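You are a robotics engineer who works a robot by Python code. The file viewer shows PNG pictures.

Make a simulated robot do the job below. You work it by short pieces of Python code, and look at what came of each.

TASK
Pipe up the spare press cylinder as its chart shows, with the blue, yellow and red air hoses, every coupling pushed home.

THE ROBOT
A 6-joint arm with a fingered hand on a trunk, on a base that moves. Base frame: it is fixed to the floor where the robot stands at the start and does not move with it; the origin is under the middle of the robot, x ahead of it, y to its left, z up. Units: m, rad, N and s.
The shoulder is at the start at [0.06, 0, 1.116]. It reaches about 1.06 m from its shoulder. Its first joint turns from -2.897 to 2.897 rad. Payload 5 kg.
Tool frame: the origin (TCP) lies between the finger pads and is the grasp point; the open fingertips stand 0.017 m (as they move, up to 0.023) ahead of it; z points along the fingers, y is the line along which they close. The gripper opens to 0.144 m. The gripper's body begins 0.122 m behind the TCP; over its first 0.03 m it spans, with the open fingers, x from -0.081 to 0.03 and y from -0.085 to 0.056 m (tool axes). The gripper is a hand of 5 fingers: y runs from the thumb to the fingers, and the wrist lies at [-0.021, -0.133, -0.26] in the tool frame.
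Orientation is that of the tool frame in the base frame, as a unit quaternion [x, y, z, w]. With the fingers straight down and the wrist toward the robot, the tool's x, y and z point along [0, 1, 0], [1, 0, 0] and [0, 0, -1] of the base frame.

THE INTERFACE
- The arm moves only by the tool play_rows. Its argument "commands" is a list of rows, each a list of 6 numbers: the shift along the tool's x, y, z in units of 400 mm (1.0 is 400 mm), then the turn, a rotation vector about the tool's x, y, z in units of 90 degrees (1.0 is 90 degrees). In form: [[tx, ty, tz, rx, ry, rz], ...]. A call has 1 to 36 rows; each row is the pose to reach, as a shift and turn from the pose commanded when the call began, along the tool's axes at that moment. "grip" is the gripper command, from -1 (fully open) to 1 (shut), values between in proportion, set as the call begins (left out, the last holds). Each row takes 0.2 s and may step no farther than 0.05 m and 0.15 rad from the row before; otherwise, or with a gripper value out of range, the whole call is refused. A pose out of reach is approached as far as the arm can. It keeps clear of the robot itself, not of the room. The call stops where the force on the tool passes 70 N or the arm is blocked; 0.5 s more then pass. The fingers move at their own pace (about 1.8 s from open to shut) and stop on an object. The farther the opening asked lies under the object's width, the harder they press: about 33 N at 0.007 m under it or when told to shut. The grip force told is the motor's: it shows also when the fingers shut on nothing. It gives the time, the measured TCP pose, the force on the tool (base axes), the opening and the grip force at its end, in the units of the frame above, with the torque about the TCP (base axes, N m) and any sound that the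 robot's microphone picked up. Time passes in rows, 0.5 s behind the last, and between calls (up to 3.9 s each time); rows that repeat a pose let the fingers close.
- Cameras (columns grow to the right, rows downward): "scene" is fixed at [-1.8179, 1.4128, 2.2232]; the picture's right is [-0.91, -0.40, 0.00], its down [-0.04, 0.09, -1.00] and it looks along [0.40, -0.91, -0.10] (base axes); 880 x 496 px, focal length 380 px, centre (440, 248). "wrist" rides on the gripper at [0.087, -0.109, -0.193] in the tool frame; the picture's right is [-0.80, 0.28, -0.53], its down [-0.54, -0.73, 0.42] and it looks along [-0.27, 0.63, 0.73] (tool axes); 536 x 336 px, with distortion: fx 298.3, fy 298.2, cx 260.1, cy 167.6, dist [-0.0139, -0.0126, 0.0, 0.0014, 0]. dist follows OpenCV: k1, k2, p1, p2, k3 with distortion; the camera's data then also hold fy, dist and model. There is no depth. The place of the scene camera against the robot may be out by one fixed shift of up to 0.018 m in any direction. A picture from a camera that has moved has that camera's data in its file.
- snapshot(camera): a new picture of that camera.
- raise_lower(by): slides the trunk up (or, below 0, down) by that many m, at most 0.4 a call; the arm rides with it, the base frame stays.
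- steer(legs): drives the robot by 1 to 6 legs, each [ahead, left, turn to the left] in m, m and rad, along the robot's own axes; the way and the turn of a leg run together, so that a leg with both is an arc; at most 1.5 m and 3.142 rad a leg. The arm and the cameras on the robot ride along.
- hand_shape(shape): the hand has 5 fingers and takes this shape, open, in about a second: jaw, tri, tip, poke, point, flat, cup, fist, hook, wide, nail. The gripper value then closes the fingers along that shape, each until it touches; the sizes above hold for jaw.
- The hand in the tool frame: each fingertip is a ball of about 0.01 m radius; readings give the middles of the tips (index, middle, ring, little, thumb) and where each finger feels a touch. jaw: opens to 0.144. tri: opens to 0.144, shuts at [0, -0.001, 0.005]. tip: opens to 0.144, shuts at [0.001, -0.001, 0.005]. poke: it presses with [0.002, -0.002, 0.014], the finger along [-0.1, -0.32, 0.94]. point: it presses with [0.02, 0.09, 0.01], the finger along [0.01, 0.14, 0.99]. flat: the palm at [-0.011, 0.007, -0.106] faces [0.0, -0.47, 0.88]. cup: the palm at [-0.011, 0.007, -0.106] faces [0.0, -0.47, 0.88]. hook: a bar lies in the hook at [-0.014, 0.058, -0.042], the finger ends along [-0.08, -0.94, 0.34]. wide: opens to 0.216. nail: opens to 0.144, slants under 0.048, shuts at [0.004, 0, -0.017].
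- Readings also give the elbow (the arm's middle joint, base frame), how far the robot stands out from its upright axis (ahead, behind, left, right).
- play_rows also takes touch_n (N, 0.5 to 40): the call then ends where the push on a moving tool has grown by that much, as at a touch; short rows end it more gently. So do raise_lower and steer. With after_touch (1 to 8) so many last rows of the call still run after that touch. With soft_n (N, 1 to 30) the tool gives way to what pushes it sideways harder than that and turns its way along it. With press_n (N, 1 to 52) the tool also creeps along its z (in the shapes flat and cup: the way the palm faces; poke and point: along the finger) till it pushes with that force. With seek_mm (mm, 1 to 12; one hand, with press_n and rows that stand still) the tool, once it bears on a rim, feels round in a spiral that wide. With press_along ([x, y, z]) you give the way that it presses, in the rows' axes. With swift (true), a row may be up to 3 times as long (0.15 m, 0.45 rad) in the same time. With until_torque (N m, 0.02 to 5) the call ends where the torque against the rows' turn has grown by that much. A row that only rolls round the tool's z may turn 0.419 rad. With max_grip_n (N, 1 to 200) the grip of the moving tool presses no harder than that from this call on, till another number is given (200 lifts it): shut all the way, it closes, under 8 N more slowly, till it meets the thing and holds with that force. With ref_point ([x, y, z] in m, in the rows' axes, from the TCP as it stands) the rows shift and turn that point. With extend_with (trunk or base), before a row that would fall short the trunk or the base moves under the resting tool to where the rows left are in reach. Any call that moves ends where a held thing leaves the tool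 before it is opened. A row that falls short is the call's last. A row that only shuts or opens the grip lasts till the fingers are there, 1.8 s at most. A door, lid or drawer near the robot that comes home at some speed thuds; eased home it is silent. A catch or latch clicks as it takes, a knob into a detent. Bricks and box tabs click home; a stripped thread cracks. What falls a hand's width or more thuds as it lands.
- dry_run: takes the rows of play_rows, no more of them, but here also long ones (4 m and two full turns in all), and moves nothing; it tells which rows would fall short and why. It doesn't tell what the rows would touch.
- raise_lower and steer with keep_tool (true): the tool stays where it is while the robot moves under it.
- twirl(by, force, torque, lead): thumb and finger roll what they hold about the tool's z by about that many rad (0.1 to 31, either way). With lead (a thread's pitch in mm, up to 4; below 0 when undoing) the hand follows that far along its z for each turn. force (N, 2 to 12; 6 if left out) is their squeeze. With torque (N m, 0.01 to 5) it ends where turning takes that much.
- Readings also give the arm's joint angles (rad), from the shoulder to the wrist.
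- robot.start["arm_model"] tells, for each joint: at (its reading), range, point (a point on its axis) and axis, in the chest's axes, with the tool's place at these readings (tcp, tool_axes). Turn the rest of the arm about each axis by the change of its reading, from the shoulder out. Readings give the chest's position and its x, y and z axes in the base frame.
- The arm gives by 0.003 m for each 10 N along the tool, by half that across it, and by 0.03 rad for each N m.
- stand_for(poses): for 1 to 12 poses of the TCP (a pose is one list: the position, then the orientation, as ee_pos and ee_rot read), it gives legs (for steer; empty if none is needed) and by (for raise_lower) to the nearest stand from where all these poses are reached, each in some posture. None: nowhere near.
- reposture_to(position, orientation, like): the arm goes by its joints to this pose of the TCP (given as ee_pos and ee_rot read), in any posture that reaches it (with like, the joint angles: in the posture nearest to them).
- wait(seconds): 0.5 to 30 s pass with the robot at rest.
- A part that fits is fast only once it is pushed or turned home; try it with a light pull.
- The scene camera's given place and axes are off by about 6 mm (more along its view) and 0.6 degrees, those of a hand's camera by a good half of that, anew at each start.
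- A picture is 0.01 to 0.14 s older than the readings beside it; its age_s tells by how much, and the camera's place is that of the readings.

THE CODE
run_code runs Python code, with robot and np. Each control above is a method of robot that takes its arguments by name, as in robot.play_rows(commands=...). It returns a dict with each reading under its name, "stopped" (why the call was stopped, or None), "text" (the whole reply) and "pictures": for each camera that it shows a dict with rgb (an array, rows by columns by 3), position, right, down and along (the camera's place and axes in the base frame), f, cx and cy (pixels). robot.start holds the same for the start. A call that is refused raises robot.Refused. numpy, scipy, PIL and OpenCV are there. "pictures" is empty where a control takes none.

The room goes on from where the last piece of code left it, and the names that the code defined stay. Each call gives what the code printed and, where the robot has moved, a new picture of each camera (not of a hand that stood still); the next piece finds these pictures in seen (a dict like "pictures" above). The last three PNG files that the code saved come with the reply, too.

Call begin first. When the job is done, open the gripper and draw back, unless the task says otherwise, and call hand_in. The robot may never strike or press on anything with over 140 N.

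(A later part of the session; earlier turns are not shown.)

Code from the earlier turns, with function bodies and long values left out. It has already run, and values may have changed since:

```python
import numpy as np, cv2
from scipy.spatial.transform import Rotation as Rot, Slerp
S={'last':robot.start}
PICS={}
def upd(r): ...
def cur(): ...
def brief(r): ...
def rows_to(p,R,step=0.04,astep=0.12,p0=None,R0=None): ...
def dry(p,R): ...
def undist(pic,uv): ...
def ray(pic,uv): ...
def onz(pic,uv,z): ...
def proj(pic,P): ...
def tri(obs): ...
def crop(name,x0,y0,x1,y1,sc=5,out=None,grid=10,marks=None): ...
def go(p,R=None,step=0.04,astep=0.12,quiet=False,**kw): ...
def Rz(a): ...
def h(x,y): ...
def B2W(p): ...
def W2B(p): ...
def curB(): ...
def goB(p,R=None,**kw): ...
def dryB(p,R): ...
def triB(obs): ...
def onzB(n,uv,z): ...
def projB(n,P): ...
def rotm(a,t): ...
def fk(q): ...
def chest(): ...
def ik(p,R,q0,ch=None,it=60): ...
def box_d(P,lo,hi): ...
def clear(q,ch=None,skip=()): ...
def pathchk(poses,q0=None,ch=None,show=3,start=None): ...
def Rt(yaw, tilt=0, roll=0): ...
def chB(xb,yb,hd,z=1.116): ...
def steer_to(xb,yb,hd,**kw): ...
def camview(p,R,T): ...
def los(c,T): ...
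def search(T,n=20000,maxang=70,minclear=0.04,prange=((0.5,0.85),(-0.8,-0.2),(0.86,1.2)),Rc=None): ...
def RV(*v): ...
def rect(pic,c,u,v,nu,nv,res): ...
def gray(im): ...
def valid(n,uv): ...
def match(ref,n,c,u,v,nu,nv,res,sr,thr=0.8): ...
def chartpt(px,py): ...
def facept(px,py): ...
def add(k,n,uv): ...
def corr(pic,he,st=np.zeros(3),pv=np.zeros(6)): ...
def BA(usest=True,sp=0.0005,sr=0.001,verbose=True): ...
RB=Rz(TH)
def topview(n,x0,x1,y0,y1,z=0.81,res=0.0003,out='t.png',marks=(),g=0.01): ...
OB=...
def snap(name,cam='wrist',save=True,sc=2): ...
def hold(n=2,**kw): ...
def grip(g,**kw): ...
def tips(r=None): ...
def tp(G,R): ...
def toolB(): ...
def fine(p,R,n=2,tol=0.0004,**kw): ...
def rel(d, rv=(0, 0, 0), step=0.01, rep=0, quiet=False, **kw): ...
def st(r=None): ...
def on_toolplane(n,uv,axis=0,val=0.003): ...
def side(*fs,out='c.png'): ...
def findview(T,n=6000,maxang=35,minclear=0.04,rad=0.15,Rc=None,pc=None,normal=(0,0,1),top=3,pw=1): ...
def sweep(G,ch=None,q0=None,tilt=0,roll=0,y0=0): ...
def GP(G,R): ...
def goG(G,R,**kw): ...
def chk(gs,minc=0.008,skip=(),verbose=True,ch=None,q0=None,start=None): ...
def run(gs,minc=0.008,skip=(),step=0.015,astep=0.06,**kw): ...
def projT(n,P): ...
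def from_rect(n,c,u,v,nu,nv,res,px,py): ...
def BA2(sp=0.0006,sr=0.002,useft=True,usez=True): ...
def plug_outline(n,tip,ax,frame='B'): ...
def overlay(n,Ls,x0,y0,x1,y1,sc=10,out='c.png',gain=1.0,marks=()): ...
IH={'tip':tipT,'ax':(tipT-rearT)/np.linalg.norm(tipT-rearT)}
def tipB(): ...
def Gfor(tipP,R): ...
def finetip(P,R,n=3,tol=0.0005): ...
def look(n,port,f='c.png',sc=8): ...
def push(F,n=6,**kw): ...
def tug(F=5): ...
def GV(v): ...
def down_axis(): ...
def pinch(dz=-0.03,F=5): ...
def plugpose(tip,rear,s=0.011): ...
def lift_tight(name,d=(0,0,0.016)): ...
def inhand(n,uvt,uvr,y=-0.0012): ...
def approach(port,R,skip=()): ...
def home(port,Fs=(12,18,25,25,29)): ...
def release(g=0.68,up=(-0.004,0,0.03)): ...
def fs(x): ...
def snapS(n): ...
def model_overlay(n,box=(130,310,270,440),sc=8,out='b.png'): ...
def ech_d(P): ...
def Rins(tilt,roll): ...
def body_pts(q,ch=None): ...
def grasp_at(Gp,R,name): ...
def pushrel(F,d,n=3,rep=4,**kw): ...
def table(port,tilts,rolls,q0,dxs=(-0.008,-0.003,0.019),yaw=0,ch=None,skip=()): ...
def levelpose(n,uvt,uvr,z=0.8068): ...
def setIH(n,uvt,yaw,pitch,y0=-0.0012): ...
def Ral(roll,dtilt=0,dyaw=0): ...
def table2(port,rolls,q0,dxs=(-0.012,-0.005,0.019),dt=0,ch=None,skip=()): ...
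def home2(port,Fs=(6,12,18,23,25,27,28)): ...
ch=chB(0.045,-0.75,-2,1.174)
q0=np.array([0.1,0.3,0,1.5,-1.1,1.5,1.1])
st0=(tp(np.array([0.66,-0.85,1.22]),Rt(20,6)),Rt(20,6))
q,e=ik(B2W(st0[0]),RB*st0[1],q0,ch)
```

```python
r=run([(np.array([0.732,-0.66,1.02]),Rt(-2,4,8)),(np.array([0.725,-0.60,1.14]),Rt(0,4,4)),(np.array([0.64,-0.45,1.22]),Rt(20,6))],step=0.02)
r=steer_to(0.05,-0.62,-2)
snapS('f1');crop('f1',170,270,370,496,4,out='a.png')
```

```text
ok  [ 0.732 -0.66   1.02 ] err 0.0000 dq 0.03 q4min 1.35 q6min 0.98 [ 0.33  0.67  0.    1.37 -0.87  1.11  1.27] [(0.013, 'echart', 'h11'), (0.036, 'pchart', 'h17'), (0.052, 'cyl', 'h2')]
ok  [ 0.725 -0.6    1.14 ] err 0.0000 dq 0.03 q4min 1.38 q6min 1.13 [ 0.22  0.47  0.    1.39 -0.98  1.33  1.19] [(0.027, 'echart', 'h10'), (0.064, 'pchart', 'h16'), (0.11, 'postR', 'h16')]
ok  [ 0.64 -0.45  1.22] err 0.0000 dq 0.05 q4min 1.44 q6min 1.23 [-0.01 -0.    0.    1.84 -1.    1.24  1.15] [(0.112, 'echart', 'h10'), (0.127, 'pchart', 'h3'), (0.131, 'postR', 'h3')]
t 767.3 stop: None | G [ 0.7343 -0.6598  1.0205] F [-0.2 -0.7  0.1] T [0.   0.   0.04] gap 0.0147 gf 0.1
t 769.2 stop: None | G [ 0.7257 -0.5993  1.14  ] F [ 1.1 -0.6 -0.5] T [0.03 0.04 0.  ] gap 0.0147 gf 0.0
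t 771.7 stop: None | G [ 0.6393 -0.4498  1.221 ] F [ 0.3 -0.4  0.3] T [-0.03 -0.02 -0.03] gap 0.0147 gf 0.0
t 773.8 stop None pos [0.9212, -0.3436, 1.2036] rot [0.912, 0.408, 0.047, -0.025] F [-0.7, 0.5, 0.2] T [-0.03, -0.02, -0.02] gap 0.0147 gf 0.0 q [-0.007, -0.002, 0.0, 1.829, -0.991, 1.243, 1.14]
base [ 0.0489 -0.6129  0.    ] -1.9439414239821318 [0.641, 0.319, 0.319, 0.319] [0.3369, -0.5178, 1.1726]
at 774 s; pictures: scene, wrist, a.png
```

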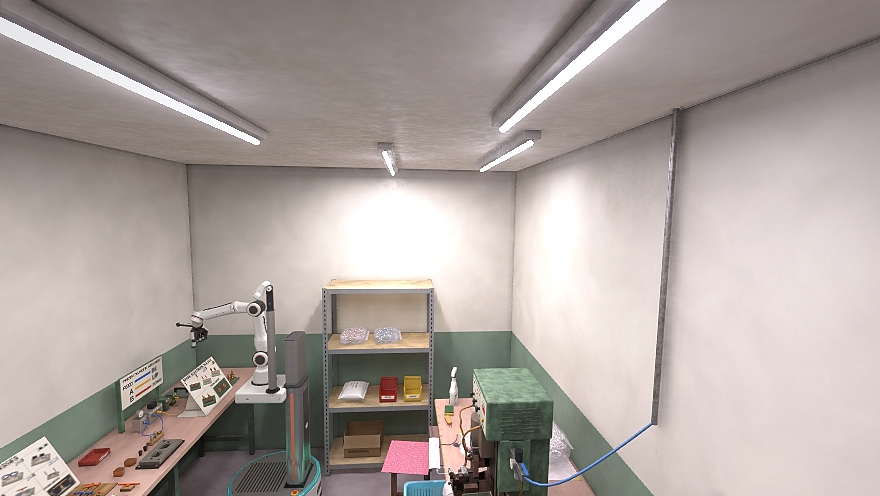

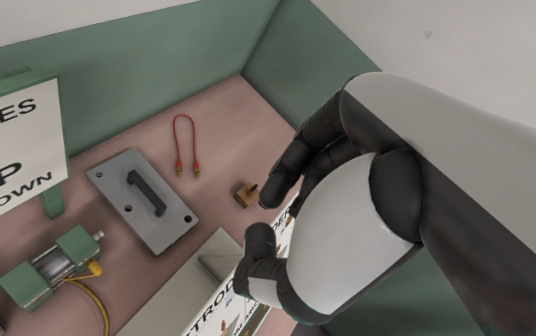

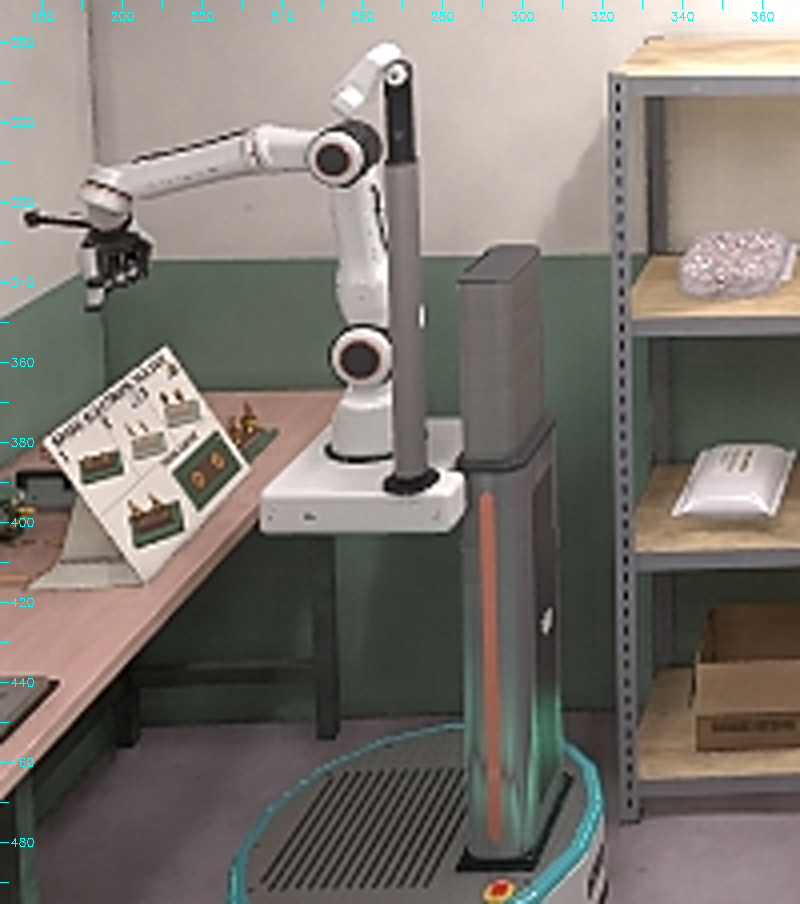

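```python
r=steer_to(0.066,-0.748,-2)
r=run([(np.array([0.72,-1.0,1.2]),Rt(70,6)),(np.array([0.76,-1.02,1.12]),Rt(115,6)),(np.array([0.80,-1.02,0.92]),Rt(135,6))],step=0.02,astep=0.1)
snap('r0')
topview('r0',0.72,0.96,-1.12,-0.86,z=0.8068,res=0.0003,out='a.png',g=0.01)
```

```text
t 775.2 stop None pos [0.9991, -0.4547, 1.2034] rot [0.912, 0.407, 0.046, -0.024] F [-0.4, 0.2, 0.6] T [-0.05, -0.02, 0.02] gap 0.0147 gf 0.1 q [-0.007, -0.002, 0.0, 1.829, -0.99, 1.243, 1.14]
base [ 0.0672 -0.7497  0.    ] -2.2877161010606244 [0.641, 0.319, 0.319, 0.319] [0.4159, -0.6287, 1.1717]
ok  [ 0.72 -1.    1.2 ] err 0.0000 dq 0.13 q4min 1.64 q6min 0.74 [ 0.47  0.2   0.    1.64  0.08  0.8  -0.49] [(0.143, 'echart', 'h1'), (0.166, 'wall', 'h3'), (0.236, 'rwall', 'h11')]
ok  [ 0.76 -1.02  1.12] err 0.0000 dq 0.10 q4min 1.20 q6min 0.82 [ 0.57  0.64  0.    1.2   0.31  1.32 -1.63] [(0.131, 'wall', 'h10'), (0.144, 'echart', 'h6'), (0.162, 'rwall', 'wrist')]
ok  [ 0.8  -1.02  0.92] err 0.0000 dq 0.05 q4min 0.83 q6min 1.32 [ 0.54  1.14  0.    0.83  0.29  1.44 -2.01] [(0.077, 'wall', 'h10'), (0.085, 'ppin', 'h6'), (0.109, 'bench', 'h1')]
t 778.2 stop: None | G [ 0.7202 -1.0003  1.1988] F [-0.6  0.4 -0.3] T [-0.02  0.01 -0.01] gap 0.0147 gf 0.1
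t 780.3 stop: None | G [ 0.7592 -1.0206  1.1209] F [0.4 0.6 1.7] T [0.01 0.03 0.  ] gap 0.0147 gf 0.1
t 783.0 stop: None | G [ 0.7994 -1.0214  0.9194] F [ 0.1 -0.2  0.4] T [-0.    0.01 -0.04] gap 0.0147 gf 0.0
at 783 s; pictures: scene, wrist, r0.png, a.png
```

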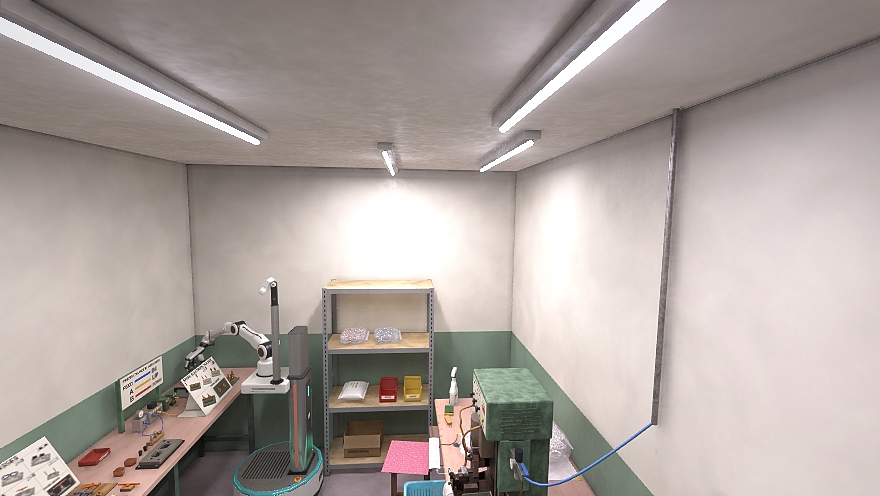

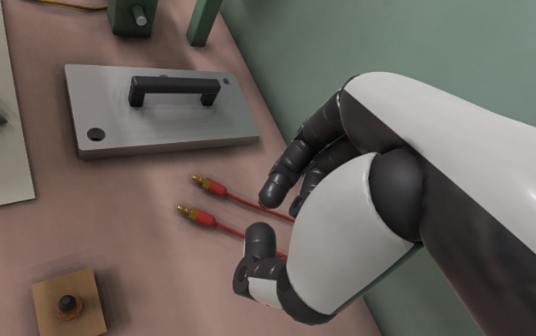

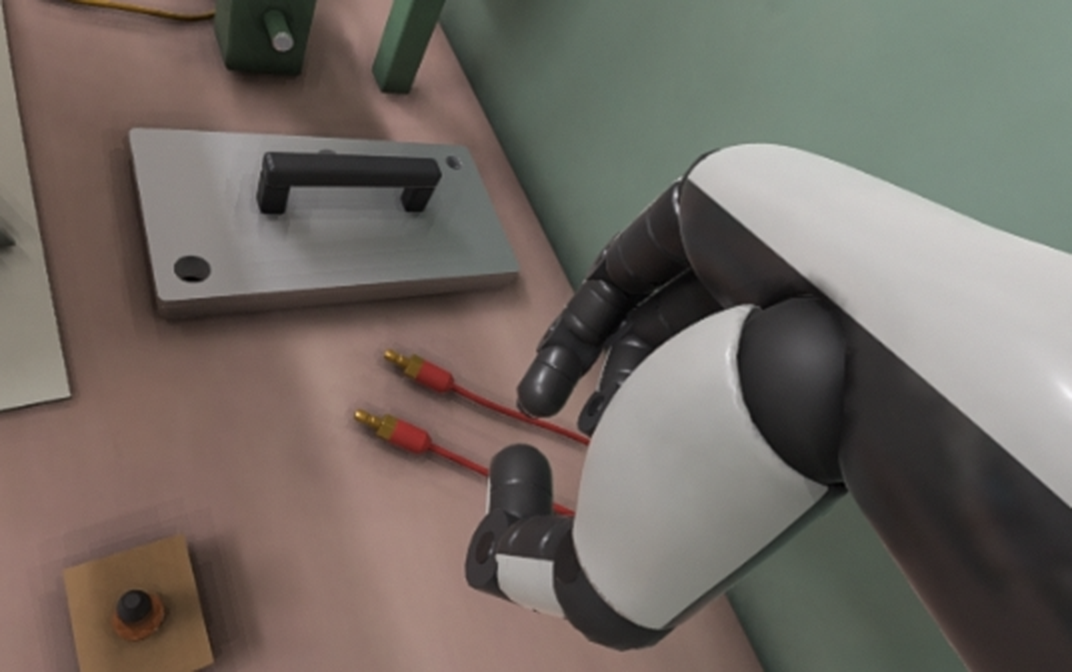

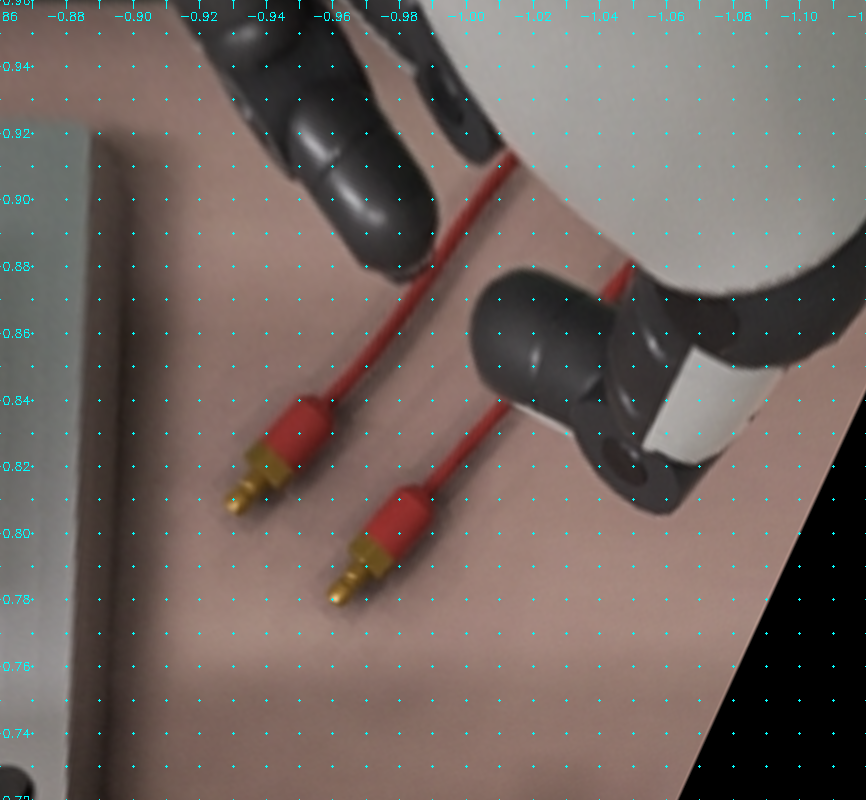

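```python
r=upd(robot.hand_shape(shape='poke'));print(r['fingertips'],r['finger_gap'])
R=Rt(132,0);ball=np.array(r['fingertips'][0])
def pokeP(b): return np.array(b)-R.apply(ball)
r=goB(pokeP([0.8197,-0.968,0.85]),R,step=0.012);fine(pokeP([0.8197,-0.968,0.832]),R,n=2)
snap('r1');p,R_=toolB();print('ball',p+R_.apply(ball),S['last']['fingertips'])
```

```text
[[0.0022, 0.009, 0.0068], [-0.0113, -0.0047, -0.0644], [-0.036, -0.0104, -0.0703], [-0.0534, -0.0119, -0.0822], [0.0137, 0.0001, -0.0553]] 0.0
t 786.3 stop None pos [1.1791, -0.4706, 0.8569] rot [0.172, 0.985, 0.0, -0.005] F [0.1, 0.0, 0.2] T [-0.02, -0.03, -0.01] gap 0.0 gf 0.0 q [0.457, 1.038, 0.0, 1.134, 0.522, 1.065, -2.009]
    joints allow a turn about the tool's z of : [0.873, -0.524]
fine err mm [0.1 0.9 0.3] deg [-0.12 -0.19  0.1 ]
ball [ 0.8198 -0.9671  0.8323] [[0.0038, 0.0016, 0.0043], [-0.0129, -0.0066, -0.0665], [-0.0356, -0.0093, -0.0789], [-0.0531, -0.0124, -0.0868], [0.0084, -0.0054, -0.0582]]
at 788 s; pictures: scene, wrist, r1.png
```

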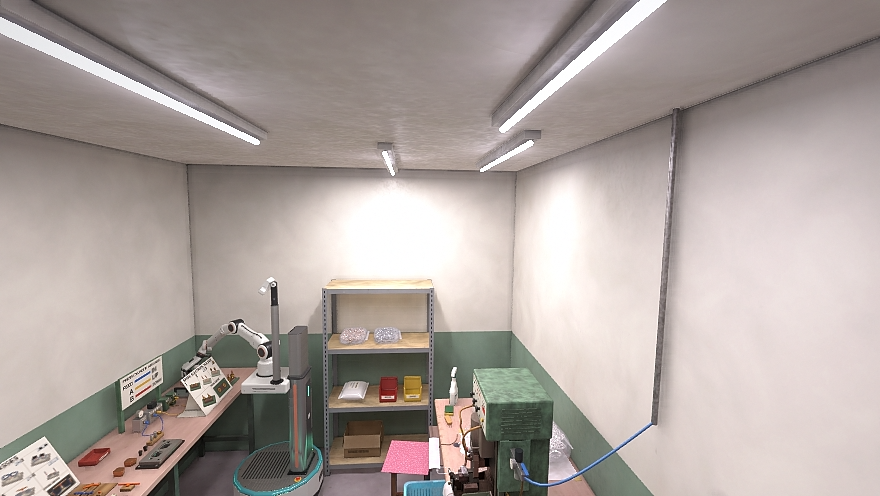

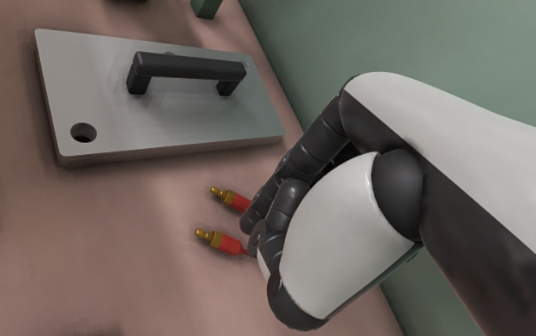

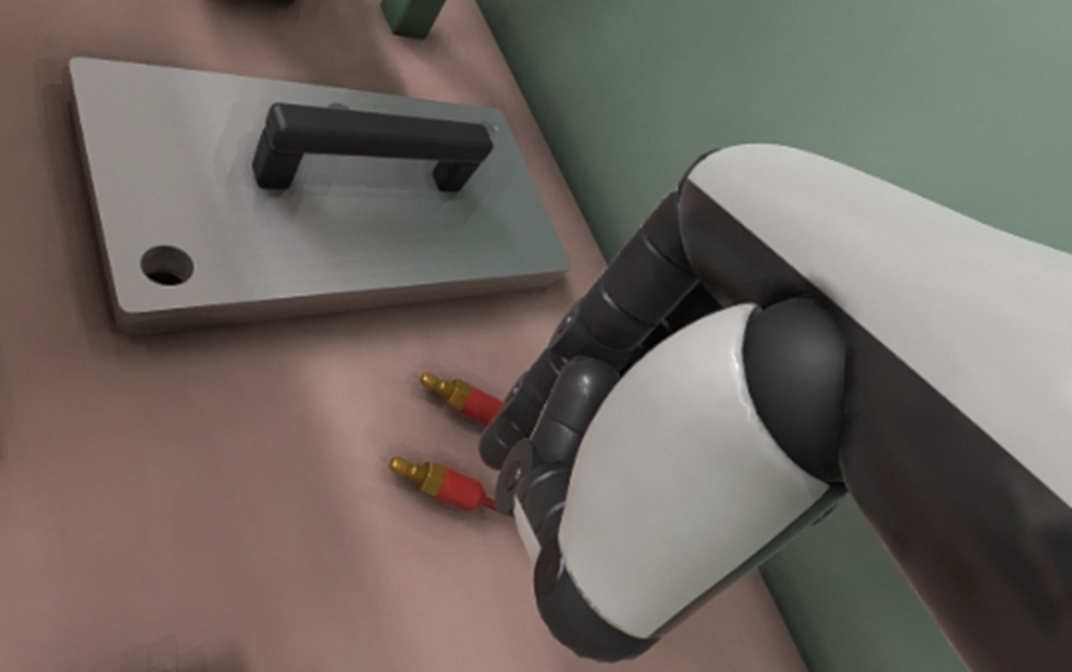

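```python
ball=np.array([0.0035,0.0016,0.0043])
fine(pokeP([0.8197,-0.9665,0.828]),R,n=2)
r=rel((0,0,-0.022),step=0.003,touch_n=2);p,R_=toolB();print('ball',p+R_.apply(ball))
r=rel((0,0,0.002),rep=1);p,R_=toolB();print('ball',p+R_.apply(ball))
snap('r2',save=False)
r=rel((-0.66*0.03,-0.75*0.03,0),step=0.002,touch_n=3);p,R_=toolB();print('ball',p+R_.apply(ball))
snap('r3',save=False)
crop('r2',190,160,300,270,6,out='a.png');crop('r3',190,160,300,270,6,out='b.png');side('a.png','b.png')
```

```text
fine err mm [-0.4 -0.5 -0.1] deg [ 0.08  0.01 -0.54]
t 791.0 stop: stopped in row 8: the force on the tool changed by as much as was asked; the commanded pose now lies on the row's line, as far along as the tool got | G [ 0.8175 -0.969   0.8331] F [-0.1 -0.   1.4] T [ 0.01 -0.   -0.01] gap 0.0 gf 0.0
    touch : [[0.0065, 0.0055, 0.0162], None, None, None, None]
    stopped in row 8 : the force on the tool changed by as much as was asked; the commanded pose now lies on the row's line, as far along as the tool got
ball [ 0.8193 -0.9674  0.8117]
t 791.5 stop: None | G [ 0.8183 -0.9693  0.8355] F [ 0.7  0.9 -0.1] T [-0.02  0.01 -0.01] gap 0.0 gf 0.1
ball [ 0.8193 -0.9676  0.8139]
t 795.6 stop: None | G [ 0.7996 -0.9911  0.8355] F [-0.6 -0.8 -0.6] T [-0.01 -0.03  0.04] gap 0.0 gf 0.1
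ball [ 0.8002 -0.9893  0.8148]
at 796 s; pictures: scene, wrist, c.png
```

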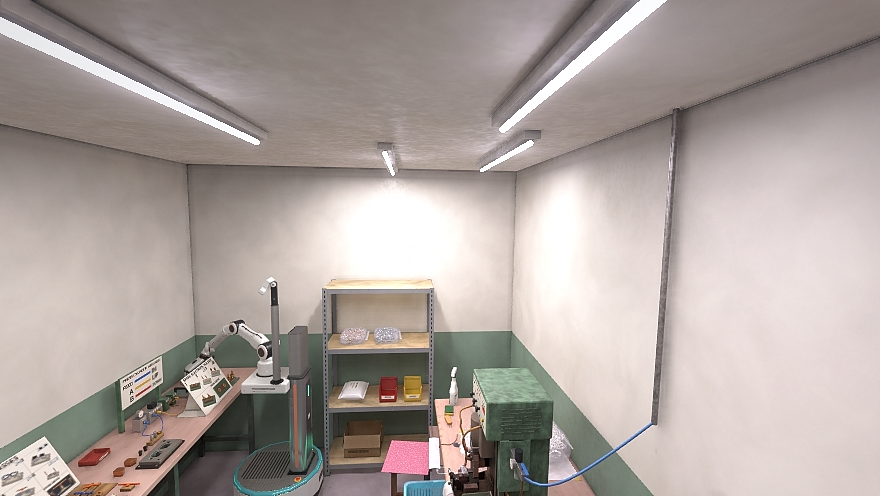

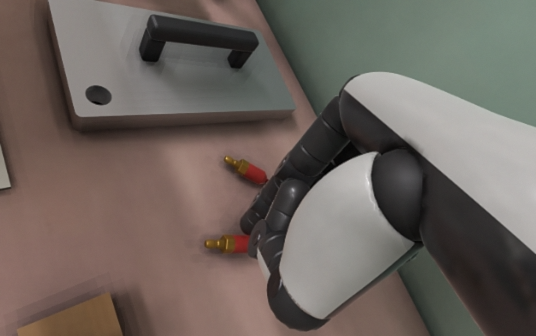

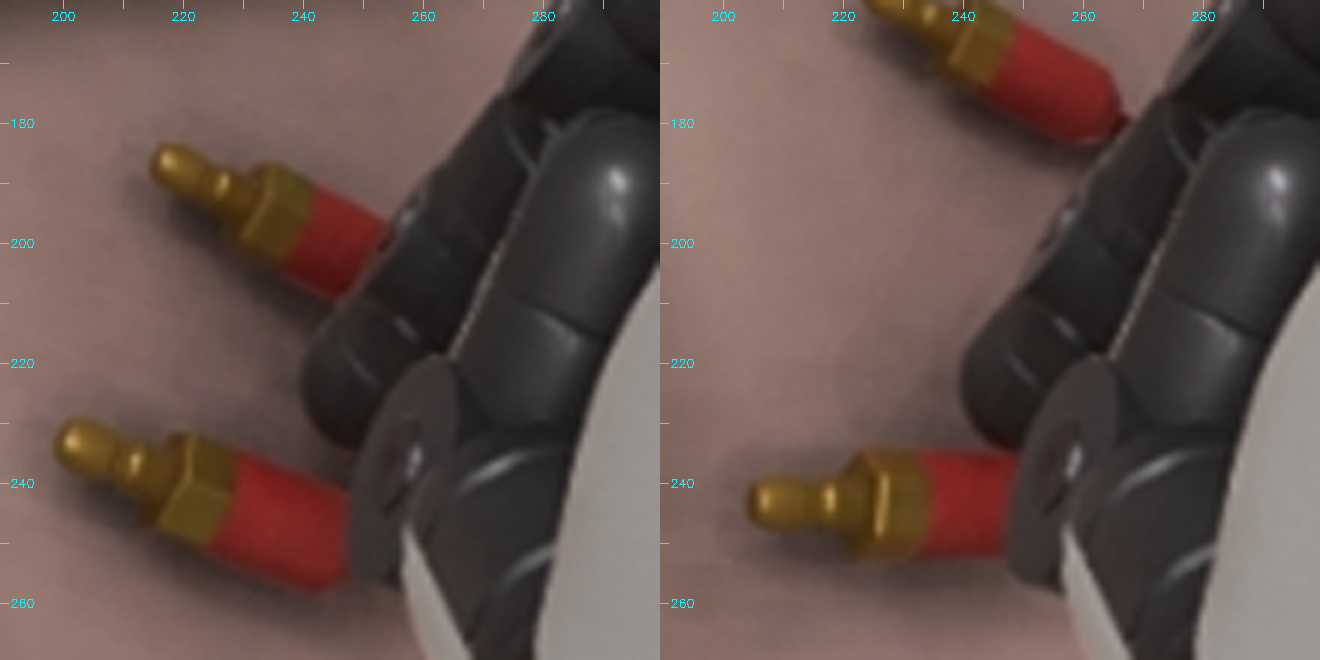

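```python
r=rel((0.003,0.004,0.0),rep=0);r=rel((0.015,-0.03,0.06),step=0.01)
snap('r4')
topview('r4',0.72,0.90,-1.10,-0.90,z=0.8068,res=0.00025,out='a.png',g=0.01)
```

```text
t 796.4 stop: None | G [ 0.8017 -0.9883  0.8351] F [-0.4  1.4  0.6] T [0.02 0.01 0.02] gap 0.0 gf 0.1
t 798.3 stop: None | G [ 0.8159 -1.0179  0.8958] F [-0.5 -0.5  0.3] T [-0.02  0.03 -0.03] gap 0.0 gf 0.0
at 798 s; pictures: scene, wrist, r4.png, a.png
```

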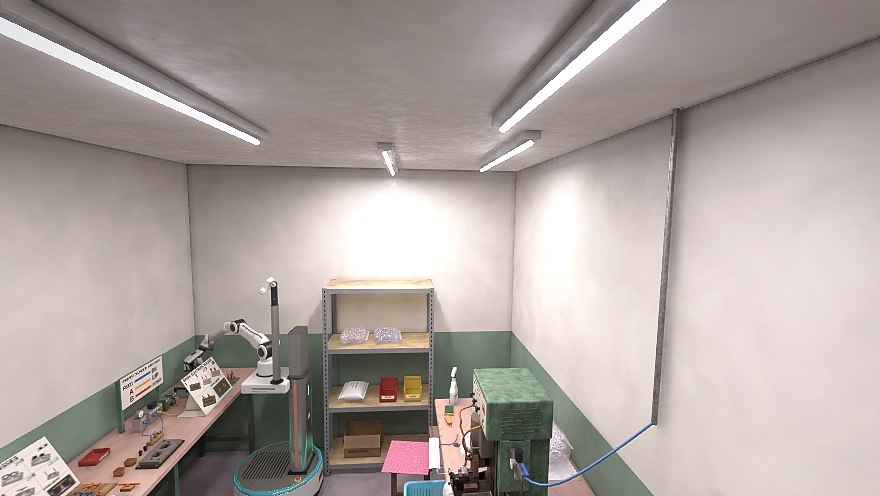

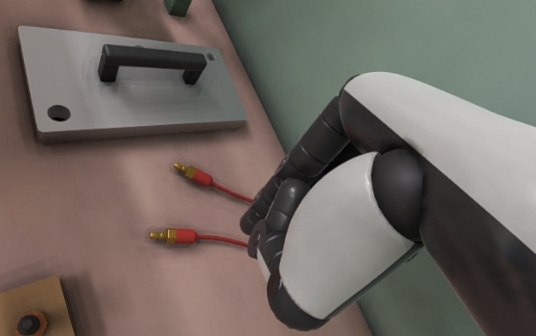

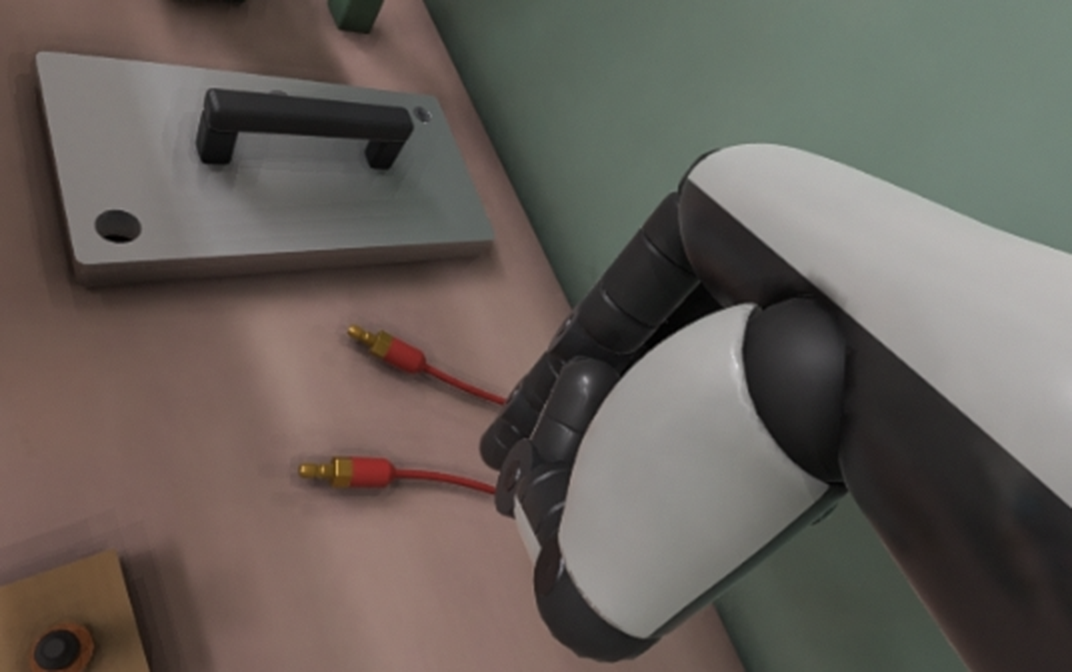

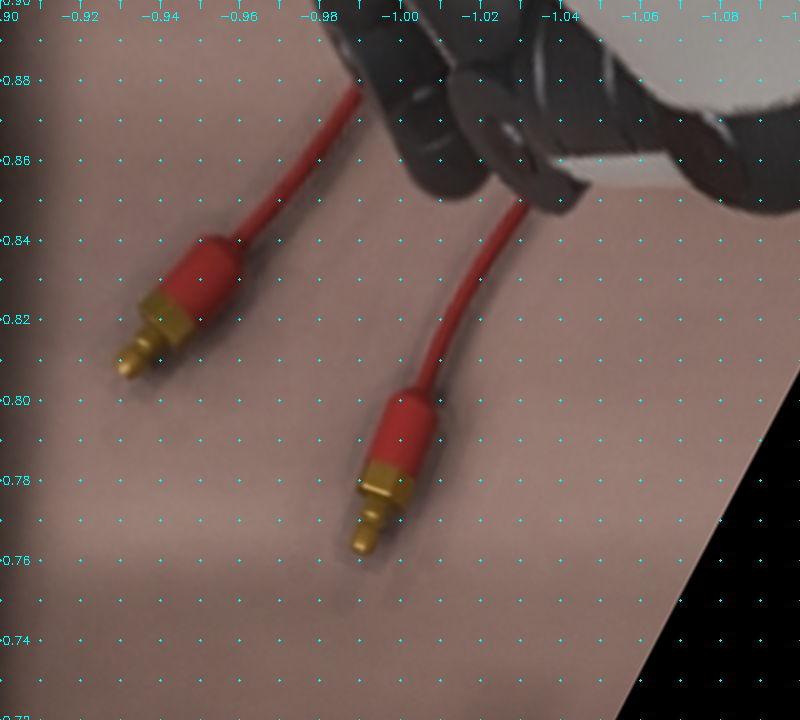

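```python
for z in (0.86,0.88,0.90,0.92,0.95): print(z,onzB('f1',(235,393),z),onzB('f1',(284,392),z),onzB('f1',(259.5,383),z))
Gp,yaw=plugpose((0.7615,-0.9900),(0.8025,-1.0055),s=0.009);print(Gp,yaw)
OB['redL']=([0.805,-0.957,0.8],[0.84,-0.93,0.8135])
for xb,yb in ((0.067,-0.75),(0.085,-0.79),(0.10,-0.80)):
    ch=chB(xb,yb,-2,1.172)
    for yw in (150,155):
        R=Rt(yw,6);q,e=ik(B2W(tp(Gp+[0,0,0.811],R)),RB*R,[0.5,1.4,0,0.5,0.2,1.5,-2.1],ch);print(xb,yb,yw,q.round(2),'%.4f'%e,clear(q,ch,('bench',))[:3])
```

```text
0.86 [ 0.3572 -0.7132  0.86  ] [ 0.0024 -0.7141  0.86  ] [ 0.2427 -0.8763  0.86  ]
0.88 [ 0.3382 -0.6715  0.88  ] [-0.0113 -0.6724  0.88  ] [ 0.2254 -0.8322  0.88  ]
0.9 [ 0.3192 -0.6299  0.9   ] [-0.0251 -0.6308  0.9   ] [ 0.2081 -0.7882  0.9   ]
0.92 [ 0.3002 -0.5882  0.92  ] [-0.0389 -0.5891  0.92  ] [ 0.1908 -0.7442  0.92  ]
0.95 [ 0.2717 -0.5258  0.95  ] [-0.0595 -0.5266  0.95  ] [ 0.1648 -0.6781  0.95  ]
[ 0.7935 -1.0021  0.    ] 159.2909624083509
0.067 -0.75 150 [ 0.51  1.5   0.    0.44  0.16  1.65 -2.24] 0.0000 [(-0.004, 'redL', 'h2'), (0.039, 'plate', 'h3'), (0.063, 'pblock', 'h6')]
0.067 -0.75 155 [ 0.5   1.67  0.    0.11  0.04  1.87 -2.31] 0.0053 [(-0.005, 'redL', 'h2'), (0.035, 'plate', 'h3'), (0.062, 'pblock', 'h6')]
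0.085 -0.79 150 [ 0.48  1.28  0.    0.86  0.3   1.42 -2.26] 0.0000 [(-0.004, 'redL', 'h2'), (0.039, 'plate', 'h3'), (0.063, 'pblock', 'h6')]
0.085 -0.79 155 [ 0.47  1.33  0.    0.76  0.22  1.52 -2.32] 0.0000 [(-0.005, 'redL', 'h2'), (0.037, 'plate', 'h3'), (0.067, 'pblock', 'h6')]
0.1 -0.8 150 [ 0.47  1.21  0.    0.99  0.34  1.36 -2.28] 0.0000 [(-0.004, 'redL', 'h2'), (0.039, 'plate', 'h3'), (0.063, 'pblock', 'h6')]
0.1 -0.8 155 [ 0.47  1.25  0.    0.91  0.27  1.45 -2.34] 0.0000 [(-0.005, 'redL', 'h2'), (0.037, 'plate', 'h3'), (0.067, 'pblock', 'h6')]
at 798 s; pictures: none, as the robot has not moved
```

```python
del OB['redL']
r=run([(np.array([0.775,-0.99,0.93]),Rt(135,4))],step=0.015)
r=upd(robot.hand_shape(shape='nail'));r=grip(0.68)
r=steer_to(0.095,-0.79,-2)
R=Rt(155,6)
r=run([(np.array([0.812,-1.012,0.865]),R)],step=0.015)
snap('r5');tips()
topview('r5',0.74,0.86,-1.04,-0.91,z=0.8068,res=0.00016,out='a.png',g=0.01)
```

```text
ok  [ 0.775 -0.99   0.93 ] err 0.0000 dq 0.04 q4min 1.04 q6min 1.19 [ 0.51  0.95  0.    1.15  0.4   1.26 -2.05] [(0.065, 'ppin', 'h6'), (0.075, 'wall', 'h10'), (0.081, 'echart', 'h16')]
t 799.8 stop: None | G [ 0.7742 -0.9905  0.9296] F [-0.2 -0.7 -0.7] T [0.01 0.06 0.  ] gap 0.0 gf 0.0
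t 803.9 stop None pos [1.1971, -0.5249, 0.9124] rot [0.142, 0.989, 0.005, -0.033] F [1.0, 0.4, 0.6] T [0.05, 0.03, 0.02] gap 0.0239 gf 0.0 q [0.513, 0.951, 0.0, 1.155, 0.401, 1.258, -2.058]
base [ 0.0978 -0.7918  0.    ] -2.058532983008295 [0.812, 0.319, 0.319, 0.4] [0.4615, -0.6514, 1.1737]
ok  [ 0.812 -1.012  0.865] err 0.0000 dq 0.09 q4min 0.74 q6min 1.31 [ 0.47  1.27  0.    0.74  0.18  1.61 -2.31] [(0.054, 'bench', 'h1'), (0.058, 'wall', 'h11'), (0.078, 'plate', 'h3')]
t 805.6 stop: None | G [ 0.8117 -1.0135  0.8632] F [ 0.1 -0.3 -0.4] T [-0.01  0.   -0.02] gap 0.0239 gf 0.1
gap 0.0239 gf 0.1 index [ 0.0038  0.0226 -0.0162] thumb [ 0.0025 -0.0231 -0.0189] mid [ 0.0032 -0.0003 -0.0175] {}
at 806 s; pictures: scene, wrist, r5.png, a.png
```

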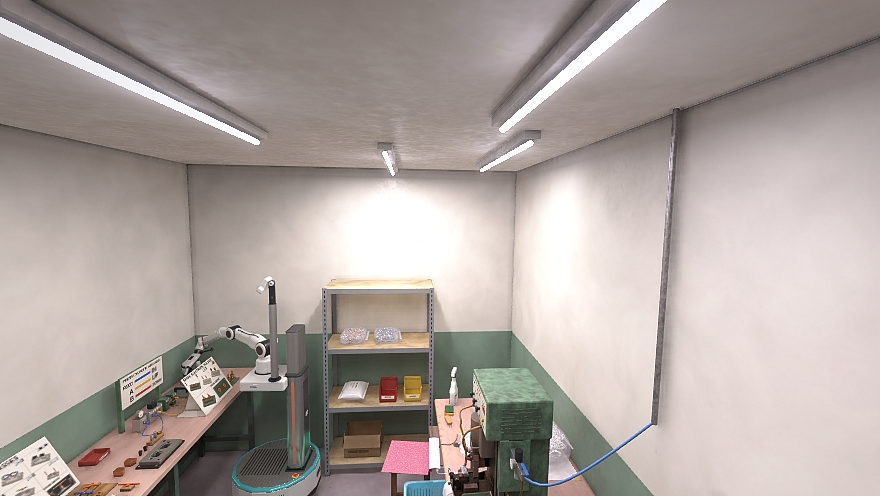

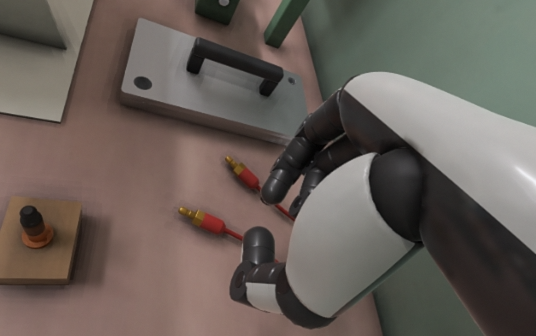

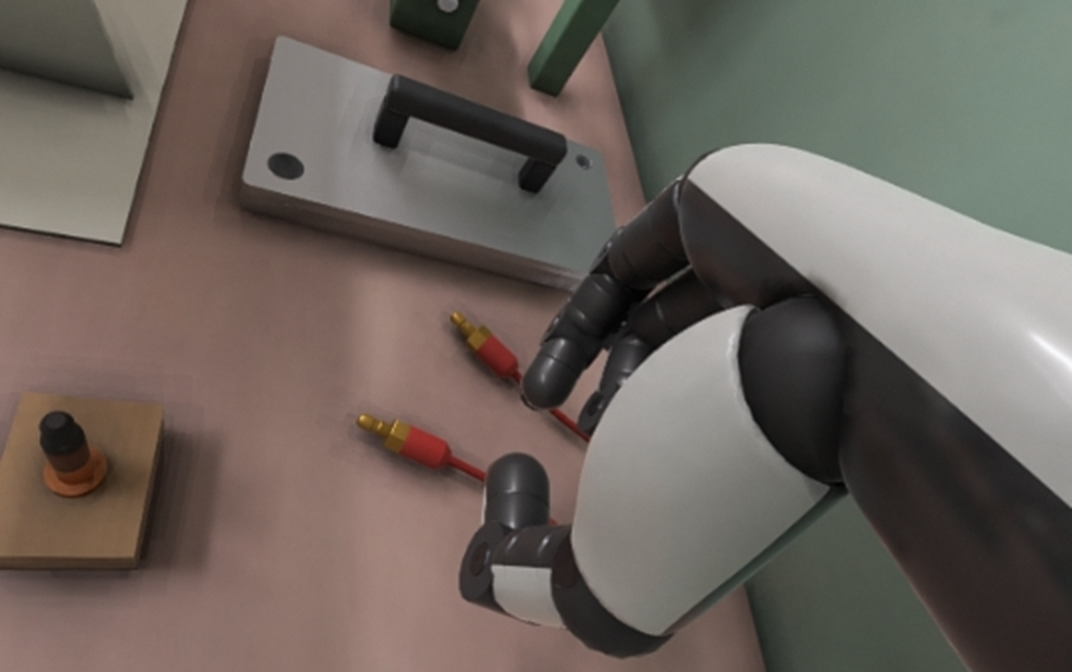

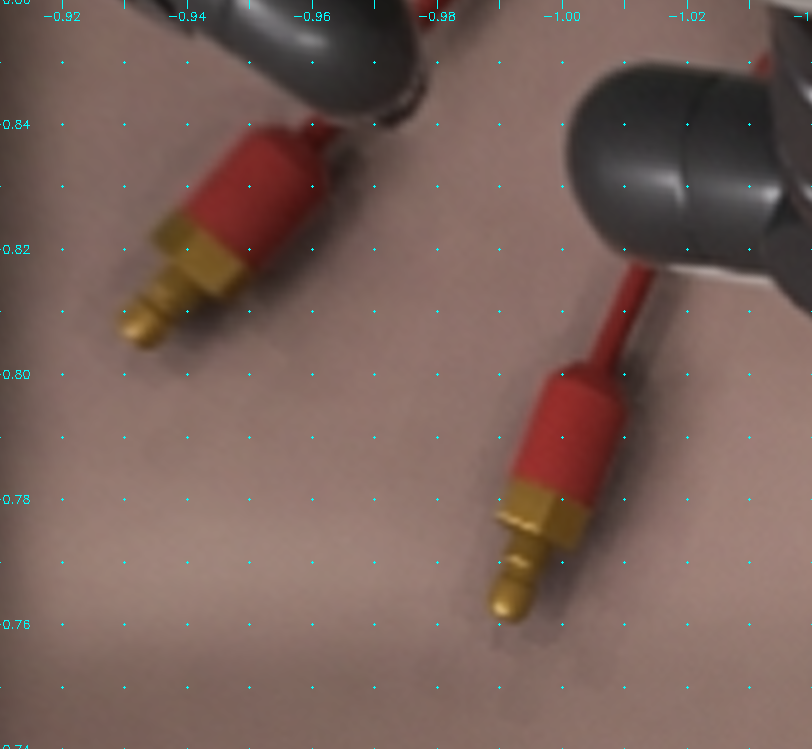

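```python
chA=chB(0.045,-0.328,-2,1.174)
for pit in (7,10,12):
    a=Rot.from_euler('zy',[-4,-pit],degrees=True).apply([1,0,0]);IH['ax']=a;IH['tip']=np.array([0.0045,-0.001,-0.0125])+0.033*a
    print('pitch',pit);table2('B',(15,20,25),np.array([0.25,0.8,0,1.6,-0.7,0.6,1.7]),dxs=(-0.010,-0.004,0.018),ch=chA)
    table2('DOWN',(0,5),np.array([0.25,0.8,0,1.6,-0.7,0.6,1.7]),dxs=(-0.010,-0.004,0.018),ch=chA)
```

```text
pitch 7
15 | 5:pA/h5 23:echart/h10 29:pIN/h6 | 3:pA/h5 24:valve/h6 26:cyl/h3 | 2:valve/h6 3:pA/h5 4:cyl/h3 e0.000 [ 0.18  0.86  0.    1.47 -0.78  0.87  1.65]
20 | 8:pA/h5 20:echart/wrist2 30:cyl/h4 | 6:pA/h5 24:cyl/h4 24:valve/h6 | 2:valve/h6 4:cyl/h4 6:pA/h5 e0.000 [ 0.22  0.87  0.    1.44 -0.64  0.86  1.51]
25 | 10:pA/h1 19:echart/h10 29:cyl/h4 | 9:pA/h1 23:cyl/h4 24:echart/h10 | 1:cyl/h4 2:valve/h6 8:sol/h6 e0.000 [ 0.25  0.88  0.    1.42 -0.51  0.87  1.37]
0 | 17:echart/wrist2 19:pUP/h3 31:valve/h6 | 16:pUP/h3 23:echart/wrist2 25:valve/h6 | 3:valve/h6 4:cyl/h3 8:sol/h7 e0.000 [ 0.2   0.92  0.    1.44 -1.18  0.92  1.89]
5 | 14:pUP/h3 18:echart/wrist2 31:valve/h6 | 10:pUP/h3 24:echart/wrist2 25:valve/h6 | 4:cyl/h3 4:valve/h6 8:pUP/h3 e0.000 [ 0.23  0.91  0.    1.42 -1.04  0.89  1.77]
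pitch 10
15 | 6:pA/h5 14:echart/wrist2 29:pIN/h6 | 3:pA/h5 19:echart/wrist2 26:valve/h6 | 3:pA/h5 4:valve/h6 6:cyl/h3 e0.000 [ 0.18  0.84  0.    1.52 -0.8   0.79  1.74]
20 | 8:pA/h5 9:echart/wrist2 32:valve/h6 | 6:pA/h5 15:echart/wrist2 26:valve/h6 | 4:valve/h6 6:cyl/h3 6:pA/h5 e0.000 [ 0.22  0.84  0.    1.5  -0.64  0.78  1.59]
25 | 10:echart/wrist2 10:pA/h1 31:bench/h2 | 9:pA/h1 15:echart/wrist2 26:valve/h6 | 4:valve/h6 5:cyl/h4 9:pA/h1 e0.000 [ 0.26  0.85  0.    1.47 -0.49  0.79  1.44]
0 | 6:echart/wrist2 20:pUP/h3 32:valve/h6 | 12:echart/wrist2 17:pUP/h3 26:valve/h6 | 4:valve/h6 5:cyl/h1 11:sol/h7 e0.000 [ 0.2   0.9   0.    1.5  -1.22  0.86  2.  ]
5 | 6:echart/wrist2 15:pUP/h3 32:valve/h6 | 11:pUP/h3 12:echart/wrist2 26:valve/h6 | 5:cyl/h1 5:valve/h6 8:pUP/h3 e0.000 [ 0.24  0.89  0.    1.48 -1.07  0.81  1.88]
pitch 12
15 | 6:pA/h5 8:echart/wrist2 29:pIN/h6 | 3:pA/h5 13:echart/wrist2 26:valve/h6 | 3:pA/h5 4:valve/h6 7:cyl/h3 e0.000 [ 0.18  0.83  0.    1.56 -0.81  0.74  1.8 ]
20 | 2:echart/wrist2 8:pA/h5 32:valve/h6 | 6:pA/h5 8:echart/wrist2 26:valve/h6 | 4:valve/h6 6:pA/h5 7:cyl/h3 e0.000 [ 0.22  0.83  0.    1.53 -0.65  0.73  1.65]
25 | 2:echart/wrist2 10:pA/h1 31:bench/h2 | 8:echart/wrist2 9:pA/h1 26:valve/h6 | 4:valve/h6 7:cyl/h3 8:pA/h1 e0.000 [ 0.26  0.84  0.    1.51 -0.49  0.73  1.48]
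0 | -1:echart/wrist2 20:pUP/h3 33:cyl/h1 | 4:echart/wrist2 17:pUP/h3 27:cyl/h1 | 5:cyl/h1 5:valve/h6 13:sol/h7 e0.000 [ 0.2   0.89  0.    1.53 -1.26  0.82  2.08]
5 | -2:echart/wrist2 16:pUP/h3 33:cyl/h1 | 4:echart/wrist2 12:pUP/h3 27:cyl/h1 | 5:cyl/h1 6:valve/h6 8:pUP/h3 e0.000 [ 0.24  0.88  0.    1.51 -1.1   0.77  1.95]
at 806 s; pictures: none, as the robot has not moved
```

```python
Gp,yaw=plugpose((0.7607,-0.9907),(0.8015,-1.0063),s=0.009);print(Gp,yaw)
R=Rt(156,8)
a=Rot.from_euler('zy',[-4,-9],degrees=True).apply([1,0,0]);IH['ax']=a;IH['tip']=np.array([0.0045,-0.001,-0.0135])+0.033*a
grasp_at(Gp,R,'r6')
overlay('r6_d',[],212,188,284,236,12,out='a.png',gain=1.8)
overlay('r6',plug_outline('r6',IH['tip'],IH['ax'],'T'),212,188,284,236,12,out='b.png',gain=1.8)
side('a.png','b.png')
```

```text
[ 0.7926 -1.0029  0.    ] 159.07549825507888
ok  [ 0.793 -1.003  0.835] err 0.0000 dq 0.03 q4min 0.78 q6min 1.58 [ 0.47  1.27  0.    0.81  0.19  1.58 -2.33] [(0.024, 'bench', 'h1'), (0.05, 'plate', 'h3'), (0.066, 'wall', 'h11')]
t 806.5 stop: None | G [ 0.7932 -1.0031  0.8359] F [ 0.1 -0.7  0.1] T [-0.01 -0.02  0.04] gap 0.0239 gf 0.1
fine err mm [-1.7 -1.6 -1.2] deg [-0.31  0.15  0.45]
t 809.4 stop: stopped in row 5: the force on the tool changed by as much as was asked; the commanded pose now lies on the row's line, as far along as the tool got | G [ 0.7936 -1.0038  0.8113] F [-0.  -0.1  1.2] T [ 0.01 -0.03  0.  ] gap 0.0239 gf 0.2
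    touch : [[0.0024, 0.0214, -0.0062], None, None, None, None]
    stopped in row 5 : the force on the tool changed by as much as was asked; the commanded pose now lies on the row's line, as far along as the tool got
gap 0.0239 gf 0.2 index [ 0.0038  0.0226 -0.0162] thumb [ 0.0025 -0.0231 -0.0189] mid [ 0.0032 -0.0003 -0.0175] {'touch': [[0.0024, 0.0214, -0.0062], None, None, None, None]}
G [ 0.7921 -1.0034  0.8111] err mm [0.5 0.5 0. ]
t 812.7 stop: None | G [ 0.7932 -1.0039  0.8107] F [-0.2 -0.7  2.8] T [ 0.   -0.01 -0.03] gap 0.0101 gf 4.8
    mean force : [-0.01, -0.25, 2.44]
    touch : [[0.0044, 0.0069, -0.0125], None, None, None, [0.0026, -0.0079, -0.0145]]
gap 0.0101 gf 4.8 index [ 0.0051  0.0134 -0.0176] thumb [ 0.0026 -0.0165 -0.0187] mid [ 0.0039 -0.0016 -0.0181] {'touch': [[0.0044, 0.0069, -0.0125], None, None, None, [0.0026, -0.0079, -0.0145]]}
t 814.0 stop: None | G [ 0.7925 -1.0049  0.8255] F [ 0.5  0.3 -0.7] T [ 0.   -0.01  0.03] gap 0.0097 gf 5.2
    touch : [[0.0045, 0.0049, -0.0152], None, None, None, [0.0044, -0.0078, -0.0155]]
t 816.0 stop: None | G [ 0.7924 -1.0051  0.8252] F [ 0.2  0.4 -0.3] T [ 0.01  0.03 -0.01] gap 0.0046 gf 30.7
    mean force : [-0.01, 0.11, -0.18]
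    touch : [[0.0045, 0.0046, -0.0136], None, None, None, [0.0036, -0.0072, -0.0147]]
gap 0.0046 gf 30.7 index [ 0.0053  0.0104 -0.0161] thumb [ 0.0028 -0.0139 -0.0174] mid [ 0.004  -0.0017 -0.0168] {'touch': [[0.0045, 0.0046, -0.0136], None, None, None, [0.0036, -0.0072, -0.0147]]}
at 816 s; pictures: scene, wrist, c.png
```

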